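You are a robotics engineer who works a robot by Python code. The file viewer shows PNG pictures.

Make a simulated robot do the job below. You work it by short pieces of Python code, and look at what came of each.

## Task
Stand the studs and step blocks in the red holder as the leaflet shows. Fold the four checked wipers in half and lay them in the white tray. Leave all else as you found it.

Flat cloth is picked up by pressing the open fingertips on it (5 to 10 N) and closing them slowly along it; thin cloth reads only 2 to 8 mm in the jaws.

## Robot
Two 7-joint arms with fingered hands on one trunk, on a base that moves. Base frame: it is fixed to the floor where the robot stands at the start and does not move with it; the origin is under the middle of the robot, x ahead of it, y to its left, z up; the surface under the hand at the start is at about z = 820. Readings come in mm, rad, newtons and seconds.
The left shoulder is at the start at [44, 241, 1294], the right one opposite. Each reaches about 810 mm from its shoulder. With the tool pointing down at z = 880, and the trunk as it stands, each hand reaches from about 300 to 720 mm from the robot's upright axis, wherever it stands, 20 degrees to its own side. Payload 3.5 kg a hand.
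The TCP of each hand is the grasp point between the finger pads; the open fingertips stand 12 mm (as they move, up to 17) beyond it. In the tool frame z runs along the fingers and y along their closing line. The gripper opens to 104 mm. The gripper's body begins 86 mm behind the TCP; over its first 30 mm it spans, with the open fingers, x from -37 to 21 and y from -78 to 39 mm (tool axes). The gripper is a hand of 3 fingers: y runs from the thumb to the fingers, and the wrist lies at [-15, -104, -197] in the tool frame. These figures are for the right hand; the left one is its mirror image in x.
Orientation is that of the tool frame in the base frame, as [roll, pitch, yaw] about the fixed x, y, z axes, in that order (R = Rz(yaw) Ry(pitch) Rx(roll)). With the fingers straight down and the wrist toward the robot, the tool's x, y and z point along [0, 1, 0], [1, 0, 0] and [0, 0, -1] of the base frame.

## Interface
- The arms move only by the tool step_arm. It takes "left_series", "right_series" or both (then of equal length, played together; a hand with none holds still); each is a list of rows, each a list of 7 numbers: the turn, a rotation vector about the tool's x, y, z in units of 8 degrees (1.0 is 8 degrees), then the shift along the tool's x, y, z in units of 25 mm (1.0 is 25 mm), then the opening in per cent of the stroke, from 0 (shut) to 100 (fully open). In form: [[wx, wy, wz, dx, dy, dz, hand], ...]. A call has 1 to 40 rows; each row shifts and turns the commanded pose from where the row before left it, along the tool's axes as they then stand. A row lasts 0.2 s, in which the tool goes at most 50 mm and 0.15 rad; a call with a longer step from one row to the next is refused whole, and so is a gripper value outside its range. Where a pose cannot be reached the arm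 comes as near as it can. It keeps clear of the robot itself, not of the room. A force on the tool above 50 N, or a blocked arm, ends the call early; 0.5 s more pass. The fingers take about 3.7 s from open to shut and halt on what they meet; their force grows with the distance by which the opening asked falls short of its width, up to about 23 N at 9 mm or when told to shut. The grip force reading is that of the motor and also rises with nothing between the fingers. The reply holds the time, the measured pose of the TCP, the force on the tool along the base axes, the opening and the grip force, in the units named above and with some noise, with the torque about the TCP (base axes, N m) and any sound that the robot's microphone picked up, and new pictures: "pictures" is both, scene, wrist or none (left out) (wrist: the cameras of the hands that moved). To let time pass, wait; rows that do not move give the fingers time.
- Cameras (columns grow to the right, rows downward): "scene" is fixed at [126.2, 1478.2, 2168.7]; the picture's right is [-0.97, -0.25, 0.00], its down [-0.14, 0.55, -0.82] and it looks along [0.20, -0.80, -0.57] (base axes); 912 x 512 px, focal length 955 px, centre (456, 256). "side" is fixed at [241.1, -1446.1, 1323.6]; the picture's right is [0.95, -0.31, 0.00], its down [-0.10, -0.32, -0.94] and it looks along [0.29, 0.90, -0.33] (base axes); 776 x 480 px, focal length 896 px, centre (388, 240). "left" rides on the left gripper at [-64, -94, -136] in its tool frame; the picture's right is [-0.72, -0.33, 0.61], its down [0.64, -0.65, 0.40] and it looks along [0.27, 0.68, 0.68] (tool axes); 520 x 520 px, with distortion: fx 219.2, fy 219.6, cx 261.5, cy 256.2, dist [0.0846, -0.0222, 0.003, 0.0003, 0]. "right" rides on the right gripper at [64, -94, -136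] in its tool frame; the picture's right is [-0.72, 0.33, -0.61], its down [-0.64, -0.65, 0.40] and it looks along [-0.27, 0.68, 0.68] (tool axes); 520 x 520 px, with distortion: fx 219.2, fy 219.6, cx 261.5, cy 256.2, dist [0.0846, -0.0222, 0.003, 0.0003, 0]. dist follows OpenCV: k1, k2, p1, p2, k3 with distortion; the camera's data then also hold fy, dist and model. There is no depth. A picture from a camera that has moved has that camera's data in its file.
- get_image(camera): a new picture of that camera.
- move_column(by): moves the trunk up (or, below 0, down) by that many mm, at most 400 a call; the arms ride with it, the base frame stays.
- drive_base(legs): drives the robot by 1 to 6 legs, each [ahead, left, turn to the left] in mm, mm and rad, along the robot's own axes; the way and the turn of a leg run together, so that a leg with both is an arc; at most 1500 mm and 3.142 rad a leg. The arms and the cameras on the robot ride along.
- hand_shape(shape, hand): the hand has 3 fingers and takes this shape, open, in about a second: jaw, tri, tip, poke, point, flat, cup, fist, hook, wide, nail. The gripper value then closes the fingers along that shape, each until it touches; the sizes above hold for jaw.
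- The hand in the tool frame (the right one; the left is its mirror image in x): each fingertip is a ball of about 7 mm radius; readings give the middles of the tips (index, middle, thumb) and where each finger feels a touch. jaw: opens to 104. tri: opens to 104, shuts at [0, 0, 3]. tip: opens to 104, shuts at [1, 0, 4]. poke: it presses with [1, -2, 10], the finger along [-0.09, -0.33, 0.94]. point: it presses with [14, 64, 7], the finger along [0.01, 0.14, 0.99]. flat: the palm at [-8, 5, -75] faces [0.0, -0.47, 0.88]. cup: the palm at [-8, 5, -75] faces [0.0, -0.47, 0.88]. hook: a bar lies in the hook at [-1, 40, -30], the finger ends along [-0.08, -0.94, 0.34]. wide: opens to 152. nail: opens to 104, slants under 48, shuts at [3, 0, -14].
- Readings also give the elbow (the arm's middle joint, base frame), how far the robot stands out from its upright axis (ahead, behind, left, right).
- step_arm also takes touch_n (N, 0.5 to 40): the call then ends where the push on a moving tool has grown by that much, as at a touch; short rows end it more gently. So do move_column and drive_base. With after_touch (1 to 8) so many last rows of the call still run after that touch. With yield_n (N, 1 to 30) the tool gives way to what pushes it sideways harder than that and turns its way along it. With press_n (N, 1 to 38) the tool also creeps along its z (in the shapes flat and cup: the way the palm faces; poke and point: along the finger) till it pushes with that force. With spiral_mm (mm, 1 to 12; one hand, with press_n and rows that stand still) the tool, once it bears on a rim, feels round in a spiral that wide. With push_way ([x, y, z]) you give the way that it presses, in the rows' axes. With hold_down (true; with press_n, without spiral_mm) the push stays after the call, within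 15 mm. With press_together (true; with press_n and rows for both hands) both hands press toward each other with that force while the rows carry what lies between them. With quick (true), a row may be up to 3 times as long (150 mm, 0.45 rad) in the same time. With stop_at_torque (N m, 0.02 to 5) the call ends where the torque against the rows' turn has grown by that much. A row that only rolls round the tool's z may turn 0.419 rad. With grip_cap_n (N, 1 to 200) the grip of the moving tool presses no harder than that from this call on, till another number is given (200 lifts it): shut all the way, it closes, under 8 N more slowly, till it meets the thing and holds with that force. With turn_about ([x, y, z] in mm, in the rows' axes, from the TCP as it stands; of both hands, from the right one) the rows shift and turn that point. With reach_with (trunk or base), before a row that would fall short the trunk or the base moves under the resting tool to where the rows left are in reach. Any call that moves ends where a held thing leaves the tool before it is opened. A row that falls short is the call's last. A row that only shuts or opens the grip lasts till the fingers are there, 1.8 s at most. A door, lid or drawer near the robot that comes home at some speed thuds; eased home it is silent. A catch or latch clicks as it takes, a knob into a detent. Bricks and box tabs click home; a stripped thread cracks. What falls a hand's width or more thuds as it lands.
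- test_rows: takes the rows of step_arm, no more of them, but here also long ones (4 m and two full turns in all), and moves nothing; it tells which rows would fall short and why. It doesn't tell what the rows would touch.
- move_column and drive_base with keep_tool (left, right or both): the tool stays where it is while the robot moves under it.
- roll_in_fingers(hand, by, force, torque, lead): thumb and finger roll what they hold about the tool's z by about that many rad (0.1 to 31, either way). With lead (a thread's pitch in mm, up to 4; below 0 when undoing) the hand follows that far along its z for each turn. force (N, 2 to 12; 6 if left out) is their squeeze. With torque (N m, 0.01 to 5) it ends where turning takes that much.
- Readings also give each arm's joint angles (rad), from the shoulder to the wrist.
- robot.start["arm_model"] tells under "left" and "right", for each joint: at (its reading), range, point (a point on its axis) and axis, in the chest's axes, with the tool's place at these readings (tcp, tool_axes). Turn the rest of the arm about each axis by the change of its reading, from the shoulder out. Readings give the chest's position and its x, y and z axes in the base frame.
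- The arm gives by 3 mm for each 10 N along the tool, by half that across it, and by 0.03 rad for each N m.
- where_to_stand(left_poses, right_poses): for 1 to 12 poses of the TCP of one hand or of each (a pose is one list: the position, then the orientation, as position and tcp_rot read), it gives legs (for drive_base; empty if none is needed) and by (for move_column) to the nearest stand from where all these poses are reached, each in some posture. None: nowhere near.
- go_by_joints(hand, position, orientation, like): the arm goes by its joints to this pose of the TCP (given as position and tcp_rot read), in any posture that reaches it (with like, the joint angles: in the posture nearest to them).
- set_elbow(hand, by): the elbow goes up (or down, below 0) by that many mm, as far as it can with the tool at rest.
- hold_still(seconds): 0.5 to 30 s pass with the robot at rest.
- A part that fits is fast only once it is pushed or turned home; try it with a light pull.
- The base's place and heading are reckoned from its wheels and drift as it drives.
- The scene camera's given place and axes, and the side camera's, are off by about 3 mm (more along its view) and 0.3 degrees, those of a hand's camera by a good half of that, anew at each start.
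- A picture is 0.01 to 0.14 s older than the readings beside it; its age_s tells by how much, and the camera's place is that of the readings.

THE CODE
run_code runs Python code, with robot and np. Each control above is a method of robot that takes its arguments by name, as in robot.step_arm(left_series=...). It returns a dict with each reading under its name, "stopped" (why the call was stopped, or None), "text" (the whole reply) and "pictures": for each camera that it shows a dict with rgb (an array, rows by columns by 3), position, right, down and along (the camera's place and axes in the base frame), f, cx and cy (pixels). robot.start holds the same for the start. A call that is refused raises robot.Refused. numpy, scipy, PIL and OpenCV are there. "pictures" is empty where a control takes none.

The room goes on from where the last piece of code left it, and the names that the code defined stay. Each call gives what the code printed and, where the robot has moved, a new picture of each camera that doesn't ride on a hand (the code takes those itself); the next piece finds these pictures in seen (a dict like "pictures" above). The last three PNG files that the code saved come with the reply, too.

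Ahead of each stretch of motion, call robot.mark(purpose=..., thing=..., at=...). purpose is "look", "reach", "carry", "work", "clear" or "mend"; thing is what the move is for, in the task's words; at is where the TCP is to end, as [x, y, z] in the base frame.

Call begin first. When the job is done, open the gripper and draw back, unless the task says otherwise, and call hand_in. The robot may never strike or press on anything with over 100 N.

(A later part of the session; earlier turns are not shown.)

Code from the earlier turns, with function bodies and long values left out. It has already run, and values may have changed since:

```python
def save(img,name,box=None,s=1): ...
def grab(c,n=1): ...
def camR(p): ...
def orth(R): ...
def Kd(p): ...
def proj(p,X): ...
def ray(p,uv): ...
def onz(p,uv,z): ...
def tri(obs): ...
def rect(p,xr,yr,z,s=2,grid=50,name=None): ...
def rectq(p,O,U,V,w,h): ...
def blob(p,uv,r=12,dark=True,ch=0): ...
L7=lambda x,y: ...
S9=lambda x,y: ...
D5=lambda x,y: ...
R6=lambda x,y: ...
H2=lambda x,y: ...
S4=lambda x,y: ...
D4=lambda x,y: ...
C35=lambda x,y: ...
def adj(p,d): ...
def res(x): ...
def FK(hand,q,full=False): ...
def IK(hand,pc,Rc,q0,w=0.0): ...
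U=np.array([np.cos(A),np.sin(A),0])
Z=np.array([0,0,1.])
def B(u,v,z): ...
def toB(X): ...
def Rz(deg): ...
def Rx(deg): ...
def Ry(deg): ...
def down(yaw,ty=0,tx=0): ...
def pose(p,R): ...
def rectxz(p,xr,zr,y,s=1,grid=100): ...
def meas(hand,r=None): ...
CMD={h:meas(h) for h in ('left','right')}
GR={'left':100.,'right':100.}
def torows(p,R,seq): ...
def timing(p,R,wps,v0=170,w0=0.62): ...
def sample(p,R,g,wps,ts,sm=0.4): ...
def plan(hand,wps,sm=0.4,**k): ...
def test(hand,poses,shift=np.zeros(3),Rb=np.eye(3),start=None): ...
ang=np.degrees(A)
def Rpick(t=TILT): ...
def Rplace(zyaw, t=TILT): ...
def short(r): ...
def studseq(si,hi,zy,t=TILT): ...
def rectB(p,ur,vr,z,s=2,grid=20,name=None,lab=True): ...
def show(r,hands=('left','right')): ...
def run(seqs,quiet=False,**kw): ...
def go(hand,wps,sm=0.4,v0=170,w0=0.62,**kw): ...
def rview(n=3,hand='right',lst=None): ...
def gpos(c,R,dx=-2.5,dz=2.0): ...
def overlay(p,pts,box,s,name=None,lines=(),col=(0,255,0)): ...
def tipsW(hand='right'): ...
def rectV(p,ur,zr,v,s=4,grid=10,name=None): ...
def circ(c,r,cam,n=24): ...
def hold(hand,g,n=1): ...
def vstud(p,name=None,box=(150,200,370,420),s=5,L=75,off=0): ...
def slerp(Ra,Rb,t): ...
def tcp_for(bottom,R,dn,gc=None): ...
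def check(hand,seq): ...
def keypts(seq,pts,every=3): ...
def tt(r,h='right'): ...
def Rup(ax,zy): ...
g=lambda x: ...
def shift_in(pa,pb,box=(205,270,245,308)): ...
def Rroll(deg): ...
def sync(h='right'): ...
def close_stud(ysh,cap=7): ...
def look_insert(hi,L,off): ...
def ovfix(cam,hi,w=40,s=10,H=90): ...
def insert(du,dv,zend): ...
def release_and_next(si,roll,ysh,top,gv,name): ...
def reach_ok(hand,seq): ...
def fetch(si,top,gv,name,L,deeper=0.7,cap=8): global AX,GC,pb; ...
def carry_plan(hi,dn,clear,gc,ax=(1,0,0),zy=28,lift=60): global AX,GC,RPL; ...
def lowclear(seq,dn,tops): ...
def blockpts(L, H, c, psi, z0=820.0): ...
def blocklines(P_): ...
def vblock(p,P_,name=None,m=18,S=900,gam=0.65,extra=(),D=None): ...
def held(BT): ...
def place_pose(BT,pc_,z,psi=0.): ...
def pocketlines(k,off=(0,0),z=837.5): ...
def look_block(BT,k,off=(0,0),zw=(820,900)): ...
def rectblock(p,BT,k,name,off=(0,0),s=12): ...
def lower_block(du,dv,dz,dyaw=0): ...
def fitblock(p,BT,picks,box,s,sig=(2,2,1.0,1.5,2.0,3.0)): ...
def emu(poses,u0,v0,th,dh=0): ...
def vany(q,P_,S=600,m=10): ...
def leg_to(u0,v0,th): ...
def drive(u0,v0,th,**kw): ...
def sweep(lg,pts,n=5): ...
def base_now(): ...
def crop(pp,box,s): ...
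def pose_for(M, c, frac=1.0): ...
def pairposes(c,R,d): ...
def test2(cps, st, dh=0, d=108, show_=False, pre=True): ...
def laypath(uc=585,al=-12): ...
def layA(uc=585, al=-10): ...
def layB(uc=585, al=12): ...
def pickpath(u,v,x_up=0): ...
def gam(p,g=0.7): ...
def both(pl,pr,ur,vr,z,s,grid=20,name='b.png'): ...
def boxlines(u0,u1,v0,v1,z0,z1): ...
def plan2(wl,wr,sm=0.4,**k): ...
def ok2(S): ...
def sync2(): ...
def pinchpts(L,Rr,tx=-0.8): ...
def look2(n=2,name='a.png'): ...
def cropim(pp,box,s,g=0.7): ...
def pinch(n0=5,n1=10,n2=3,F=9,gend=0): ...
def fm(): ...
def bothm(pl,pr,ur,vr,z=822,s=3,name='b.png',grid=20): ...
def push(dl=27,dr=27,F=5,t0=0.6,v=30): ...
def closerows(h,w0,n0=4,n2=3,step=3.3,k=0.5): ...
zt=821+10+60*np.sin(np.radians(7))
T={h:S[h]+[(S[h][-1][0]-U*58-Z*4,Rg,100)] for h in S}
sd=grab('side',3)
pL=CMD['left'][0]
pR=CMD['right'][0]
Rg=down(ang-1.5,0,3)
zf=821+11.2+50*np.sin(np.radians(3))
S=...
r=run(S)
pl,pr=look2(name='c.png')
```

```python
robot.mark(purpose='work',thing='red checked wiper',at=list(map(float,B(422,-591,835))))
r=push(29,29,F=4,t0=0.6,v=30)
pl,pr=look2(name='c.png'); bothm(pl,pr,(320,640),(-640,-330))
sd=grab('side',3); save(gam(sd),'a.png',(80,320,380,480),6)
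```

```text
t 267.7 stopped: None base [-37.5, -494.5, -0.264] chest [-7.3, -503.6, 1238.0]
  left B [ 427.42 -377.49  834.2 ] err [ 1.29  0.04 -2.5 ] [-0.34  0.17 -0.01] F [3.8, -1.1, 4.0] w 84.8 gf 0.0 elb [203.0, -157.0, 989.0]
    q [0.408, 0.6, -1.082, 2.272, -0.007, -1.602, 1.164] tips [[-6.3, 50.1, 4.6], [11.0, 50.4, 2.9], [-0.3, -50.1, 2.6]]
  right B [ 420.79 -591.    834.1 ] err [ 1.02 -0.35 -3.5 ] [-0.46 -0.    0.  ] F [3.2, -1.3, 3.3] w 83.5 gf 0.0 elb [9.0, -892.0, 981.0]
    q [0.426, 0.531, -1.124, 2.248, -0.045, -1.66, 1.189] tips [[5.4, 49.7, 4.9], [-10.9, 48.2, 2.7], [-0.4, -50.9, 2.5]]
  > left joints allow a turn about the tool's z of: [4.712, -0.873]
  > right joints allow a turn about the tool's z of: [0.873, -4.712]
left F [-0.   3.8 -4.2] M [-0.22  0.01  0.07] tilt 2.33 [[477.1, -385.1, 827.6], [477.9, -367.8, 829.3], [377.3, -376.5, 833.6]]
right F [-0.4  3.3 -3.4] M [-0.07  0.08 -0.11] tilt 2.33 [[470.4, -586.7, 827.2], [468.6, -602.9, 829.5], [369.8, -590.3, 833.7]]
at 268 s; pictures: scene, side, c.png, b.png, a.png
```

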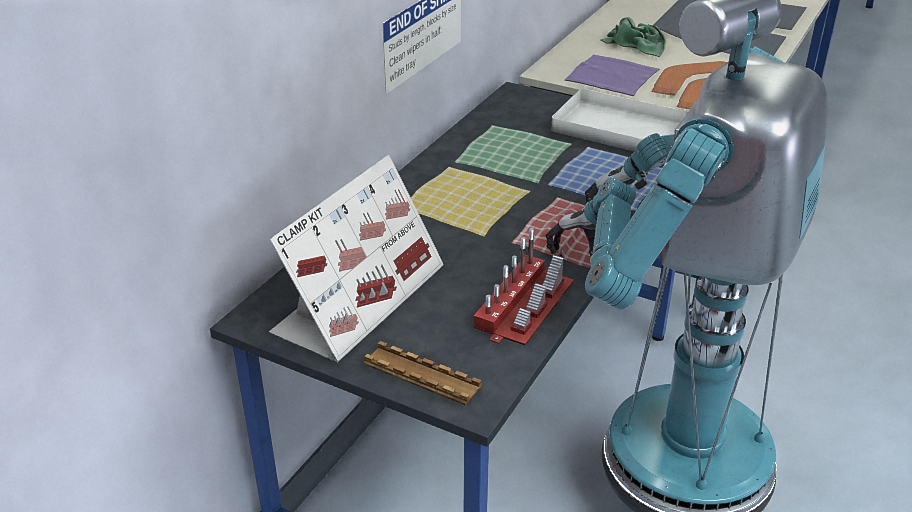

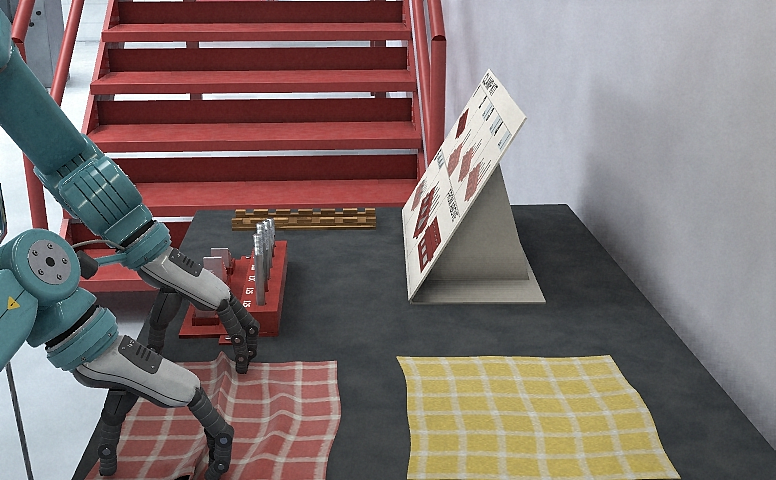

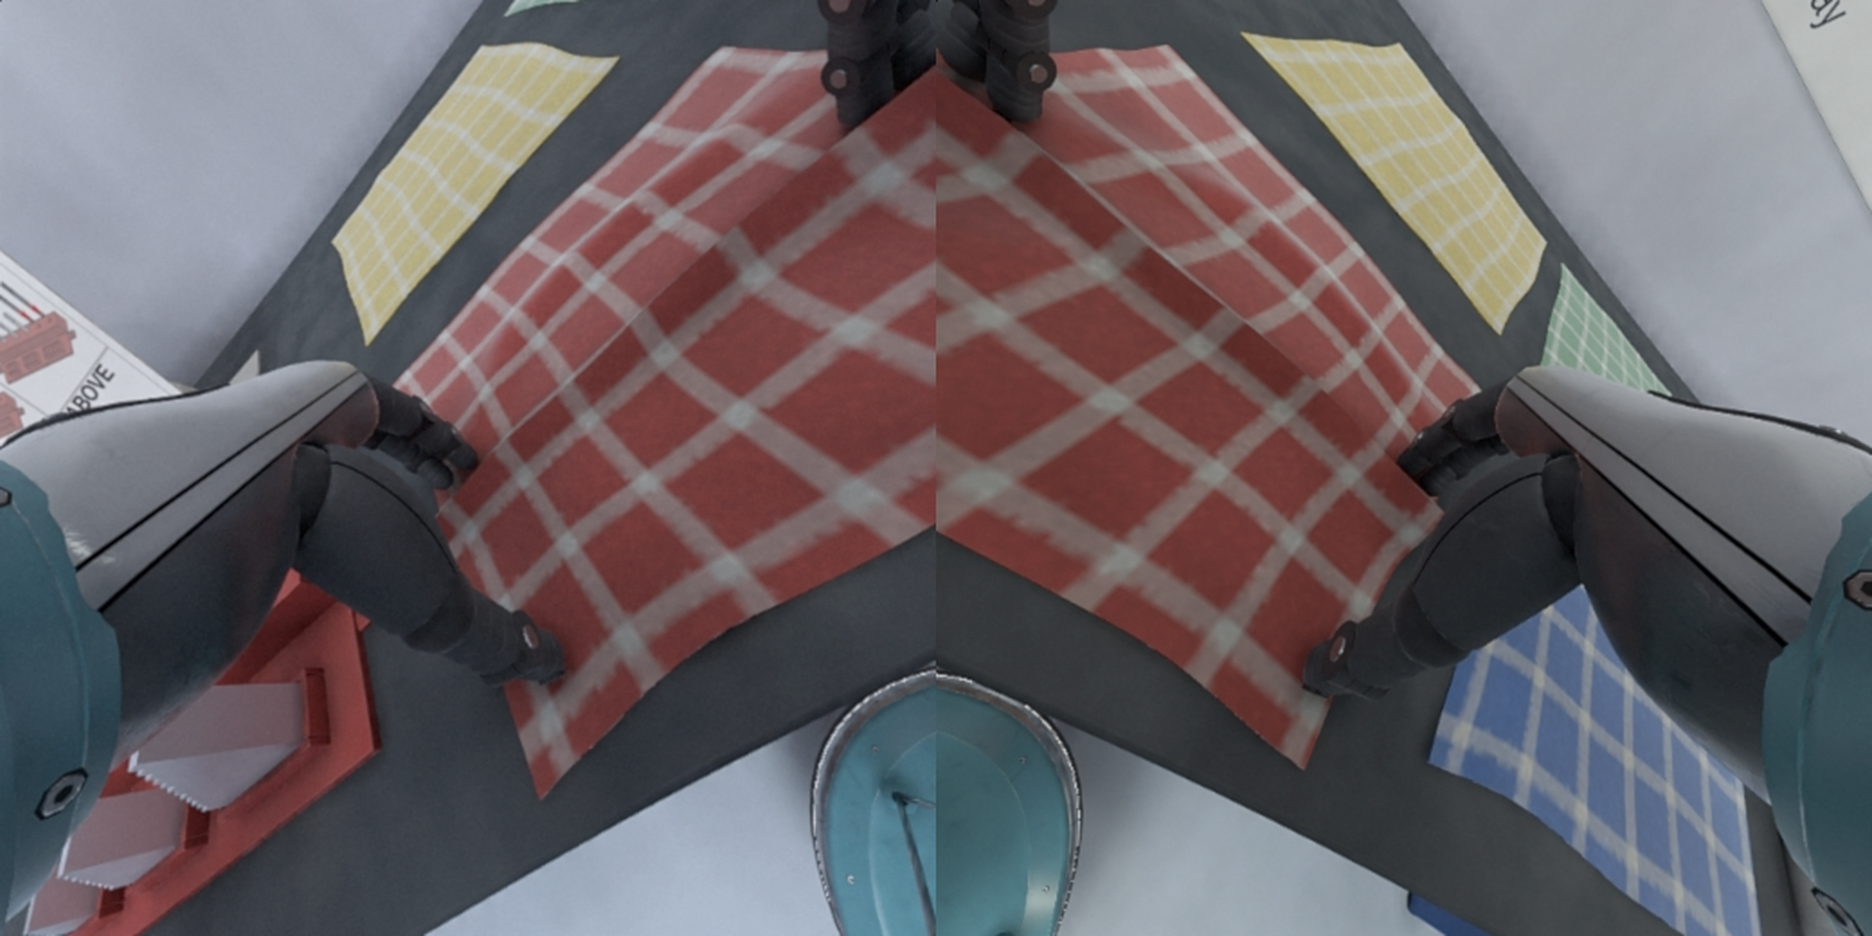

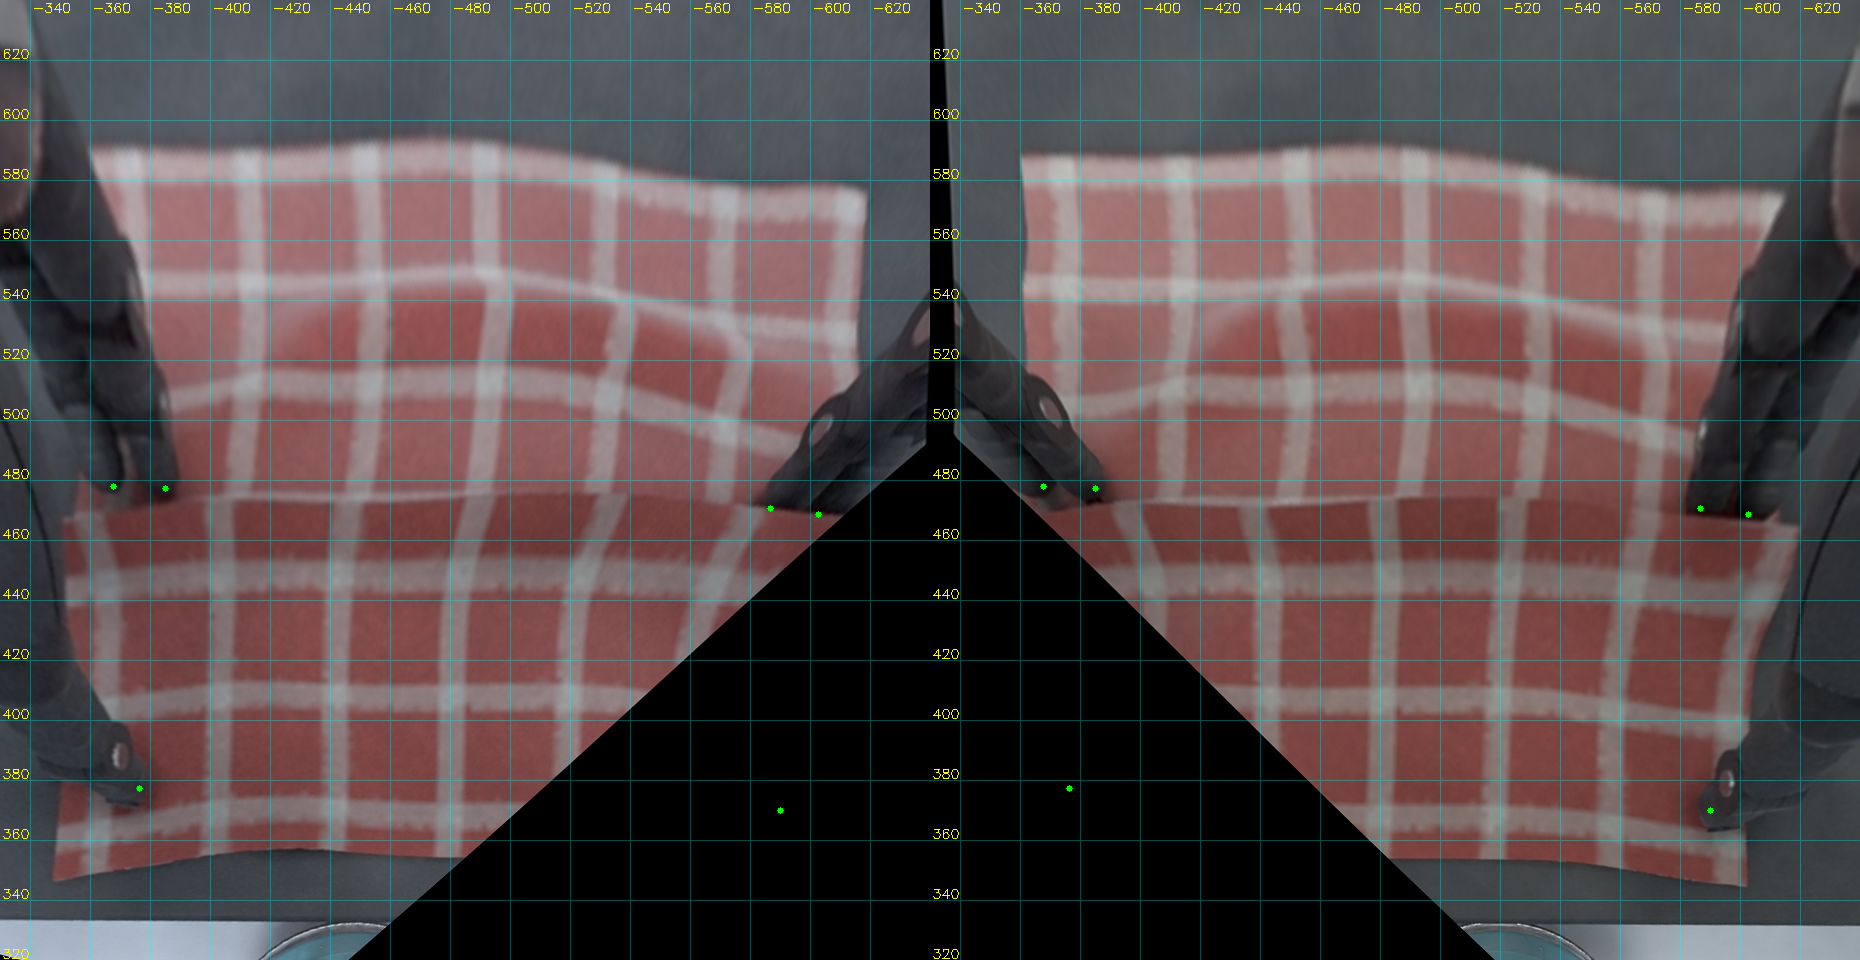

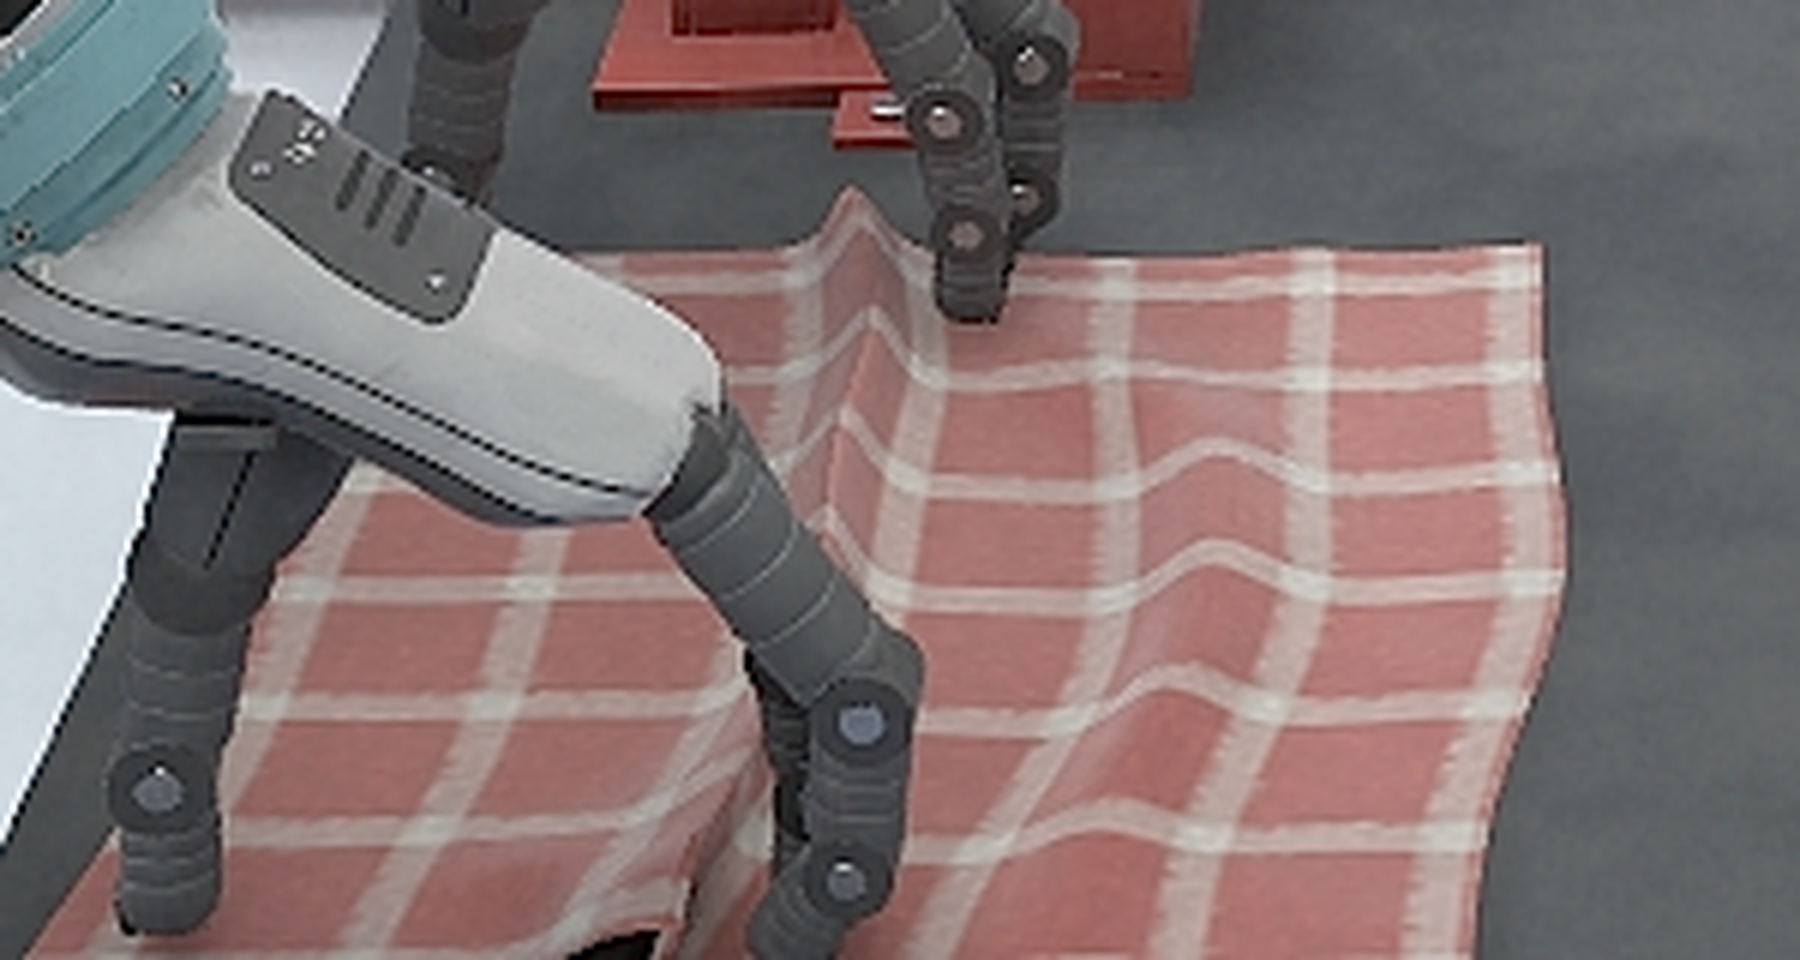

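```python
sync2()
pL=CMD['left'][0]; pR=CMD['right'][0]
Rg=down(ang-1.5,0,-4)
zt=821+10+50*np.sin(np.radians(4))
robot.mark(purpose='mend',thing='red checked wiper',at=list(map(float,B(425,-587,zt))))
S=plan2([(pL+Z*8+U*3,CMD['left'][1],82,30,0.3),(B(460,-375,zt+11),Rg,82,50,0.7),(B(460,-375,zt+6),Rg,82,30,0.3)],
        [(pR+Z*8+U*3,CMD['right'][1],82,30,0.3),(B(461,-585,zt+11),Rg,82,50,0.7),(B(461,-585,zt+6),Rg,82,30,0.3)],sm=0.2)
r=run(S,quiet=True); fm()
r=push(32,39,F=4,t0=0.6,v=45)
pl,pr=look2(name='c.png'); bothm(pl,pr,(300,620),(-640,-330))
sd=grab('side',3); save(gam(sd),'a.png',(80,320,380,480),6)
```

```text
left F [-0.3  0.4 -0.4] M [ 0.07  0.05 -0.02] tilt -3.3 [[508.5, -383.3, 836.3], [507.8, -366.0, 836.5], [408.6, -374.7, 832.5]]
right F [-0.3 -0.2 -0.7] M [ 0.04  0.02 -0.05] tilt -3.7 [[509.8, -580.9, 836.8], [508.5, -596.6, 837.3], [409.2, -583.8, 832.7]]
t 272.0 stopped: None base [-37.5, -494.5, -0.264] chest [-7.2, -503.7, 1237.9]
  left B [ 428.69 -375.2   833.7 ] err [ 2.06 -0.91 -4.3 ] [ 0.11 -0.11 -0.06] F [2.7, -0.5, 3.6] w 84.2 gf 0.1 elb [190.0, -148.0, 987.0]
    q [0.354, 0.621, -1.105, 2.29, -0.15, -1.545, 1.187] tips [[-6.3, 50.1, 4.6], [11.0, 48.9, 4.3], [-0.3, -52.9, 3.7]]
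  right B [ 423.33 -583.63  834.1 ] err [ 2.47 -0.5  -4.4 ] [0.11 0.22 0.13] F [3.4, -0.4, 4.3] w 85.8 gf 0.1 elb [-1.0, -884.0, 974.0]
    q [0.38, 0.513, -1.162, 2.246, -0.211, -1.625, 1.213] tips [[5.4, 49.7, 4.9], [-10.3, 48.8, 4.4], [-0.6, -52.6, 3.2]]
  > left joints allow a turn about the tool's z of: [5.411, -1.047]
  > right joints allow a turn about the tool's z of: [0.873, -5.411]
left F [ 0.3  2.9 -3.4] M [ 0.22 -0.03  0.04] tilt -3.19 [[478.8, -382.8, 831.9], [478.0, -365.5, 832.1], [376.1, -374.2, 827.1]]
right F [ 0.6  3.6 -4.1] M [ 0.25 -0.02  0.01] tilt -3.59 [[473.4, -579.8, 832.3], [472.0, -595.4, 832.7], [371.0, -582.6, 827.6]]
at 272 s; pictures: scene, side, c.png, b.png, a.png
```

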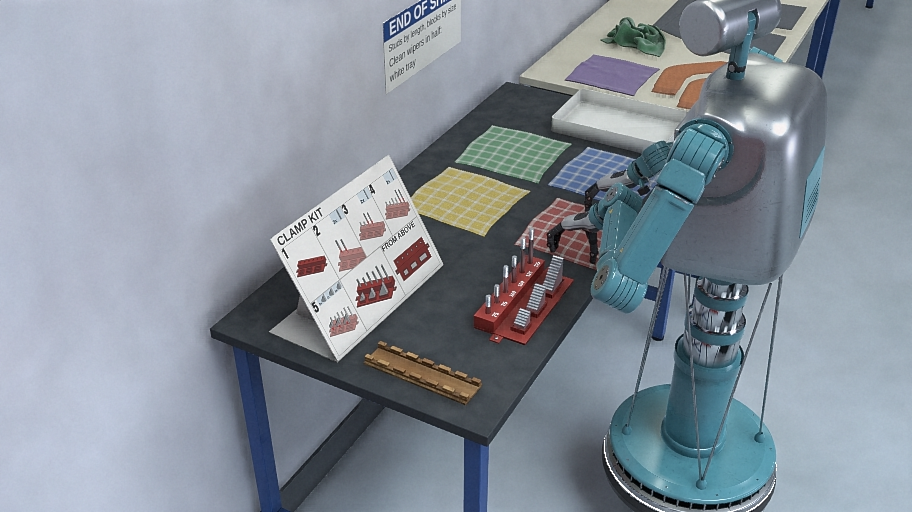

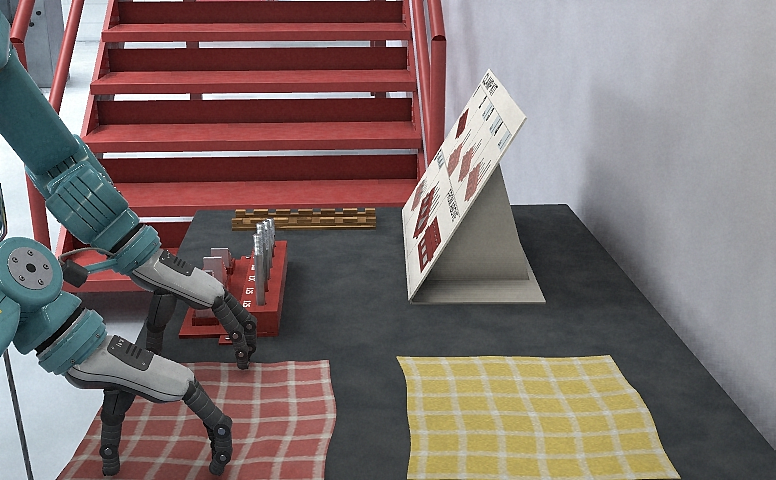

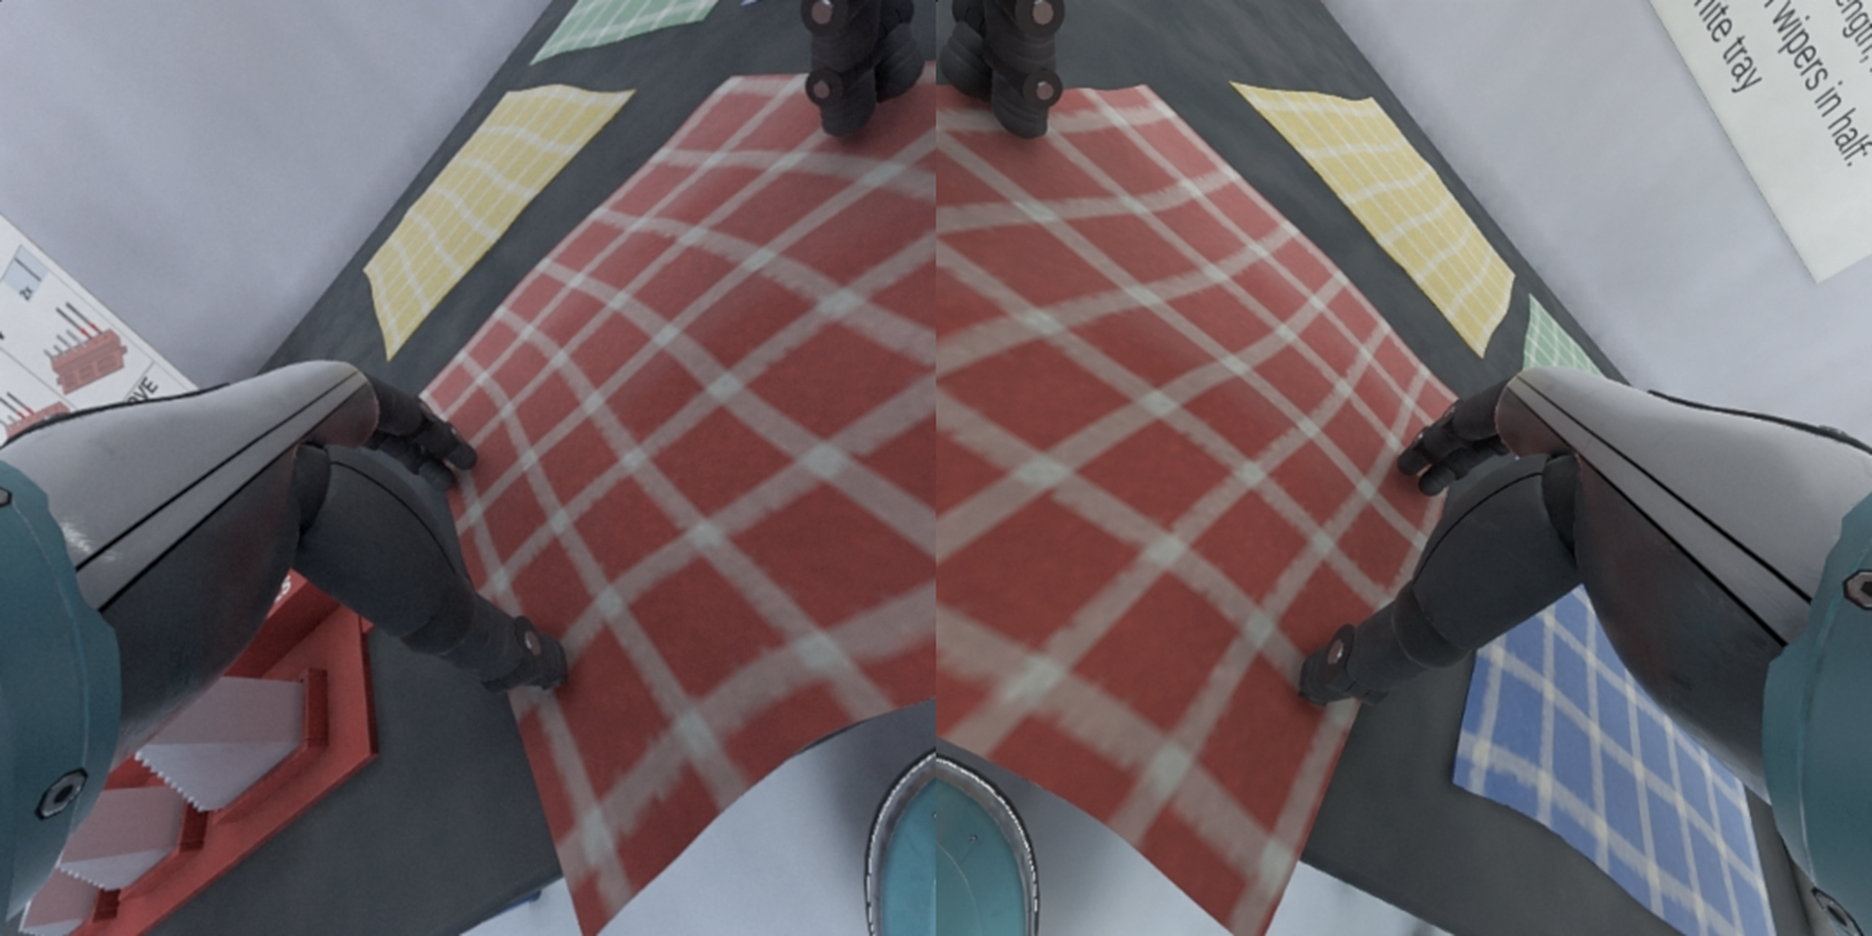

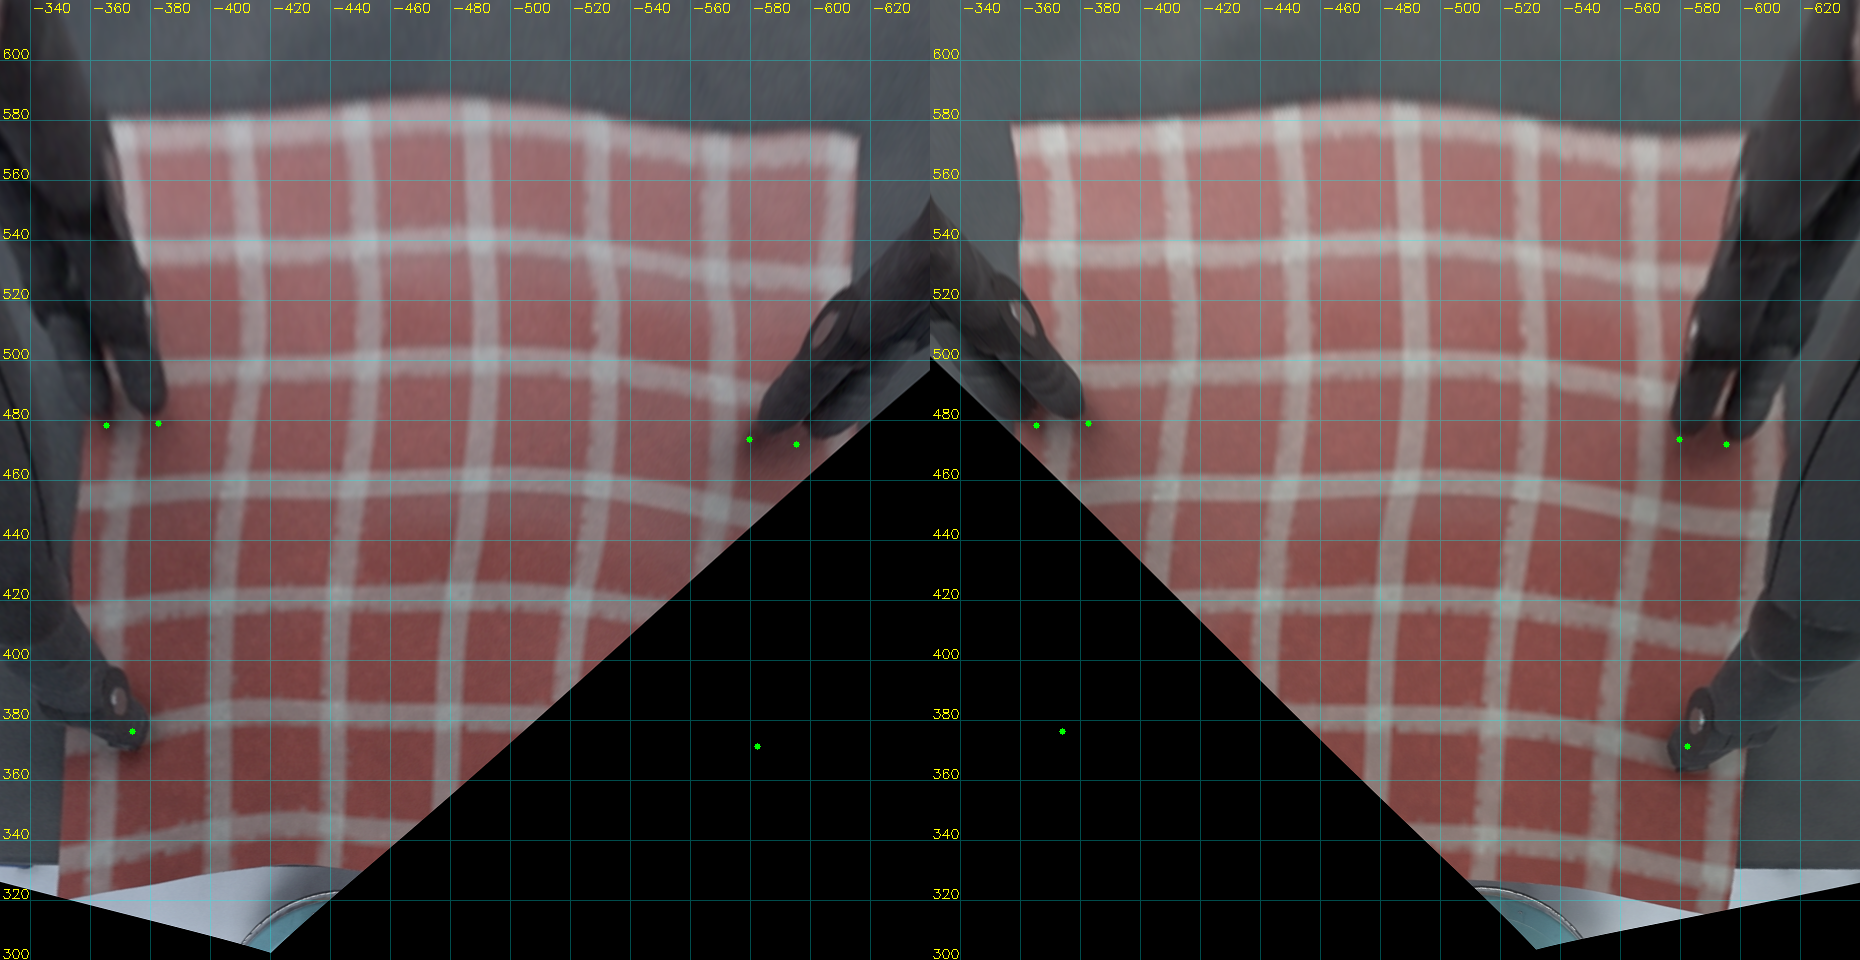

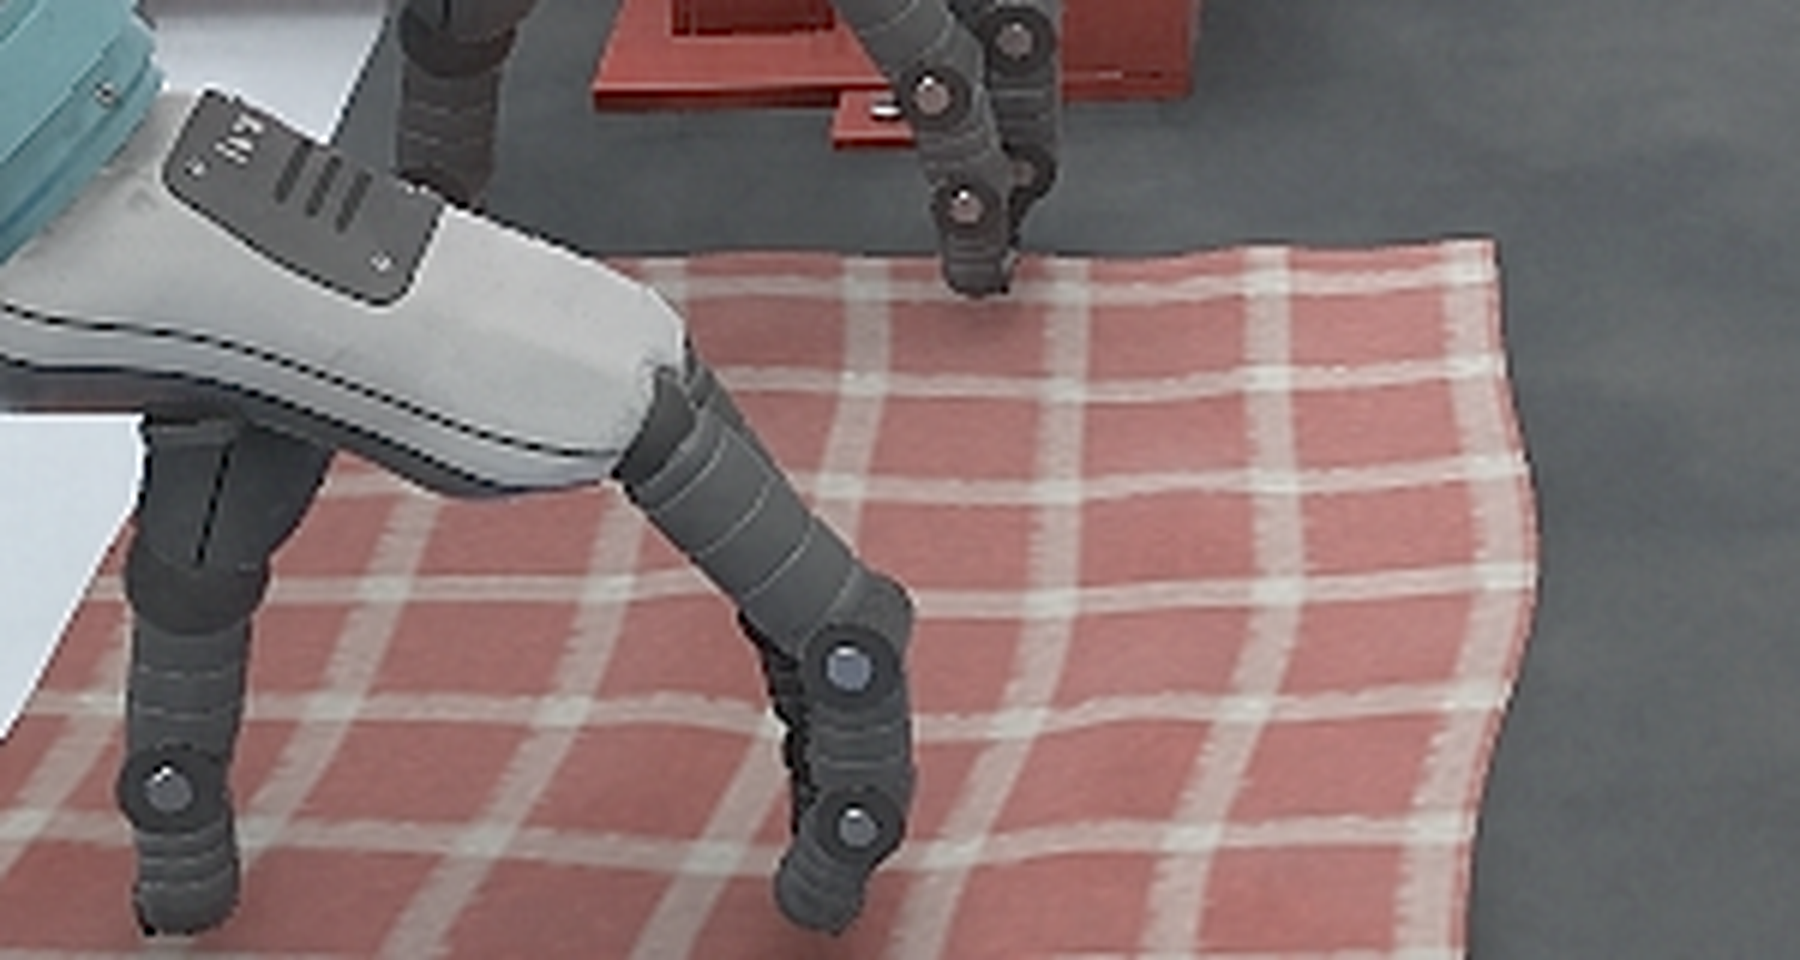

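```python
sync2()
pL=CMD['left'][0]; pR=CMD['right'][0]
Rg=down(ang-2,0,-4.5)
robot.mark(purpose='reach',thing='red checked wiper',at=list(map(float,B(475,-586,zt))))
S=plan2([(pL+Z*8+U*3,CMD['left'][1],82,30,0.3),(B(484.5,-378,zt+10),Rg,82,60,0.7),(B(484.5,-378,zt+6),Rg,82,30,0.2)],
        [(pR+Z*8+U*3,CMD['right'][1],82,30,0.3),(B(477,-586.5,zt+10),Rg,82,60,0.7),(B(477,-586.5,zt+6),Rg,82,30,0.2)],sm=0.2)
r=run(S); fm()
pl,pr=look2(name='c.png'); bothm(pl,pr,(300,620),(-640,-330))
```

```text
t 273.9 stopped: None base [-37.5, -494.5, -0.264] chest [-7.5, -503.6, 1237.9]
  left B [ 482.84 -377.76  839.1 ] err [-1.55  0.64 -1.39] [-0.29  0.01 -0.07] F [0.4, 0.3, -1.0] w 82.2 gf 0.0 elb [212.0, -165.0, 990.0]
    q [0.445, 0.579, -1.038, 2.166, -0.063, -1.473, 1.121] tips [[-6.3, 50.1, 4.6], [11.0, 48.9, 4.3], [0.1, -50.9, 2.4]]
  right B [ 475.38 -586.84  839.2 ] err [-1.66  0.07 -1.29] [-0.12  0.02 -0.25] F [-0.6, 0.5, 0.2] w 85.1 gf 0.0 elb [24.0, -884.0, 980.0]
    q [0.461, 0.487, -1.082, 2.135, -0.119, -1.553, 1.155] tips [[5.4, 49.7, 4.9], [-10.3, 48.8, 4.4], [-0.3, -50.7, 3.2]]
  > left joints allow a turn about the tool's z of: [4.538, -1.047]
  > right joints allow a turn about the tool's z of: [0.873, -4.712]
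left F [0.4 0.2 1. ] M [-0.07 -0.08  0.04] tilt -4.79 [[532.9, -385.8, 838.7], [532.3, -368.4, 838.9], [432.3, -376.0, 832.5]]
right F [ 0.3 -0.7 -0.3] M [-0.07 -0.05  0.01] tilt -4.62 [[525.5, -583.0, 838.3], [524.0, -598.6, 838.7], [425.1, -585.6, 831.9]]
at 274 s; pictures: scene, side, c.png, b.png
```

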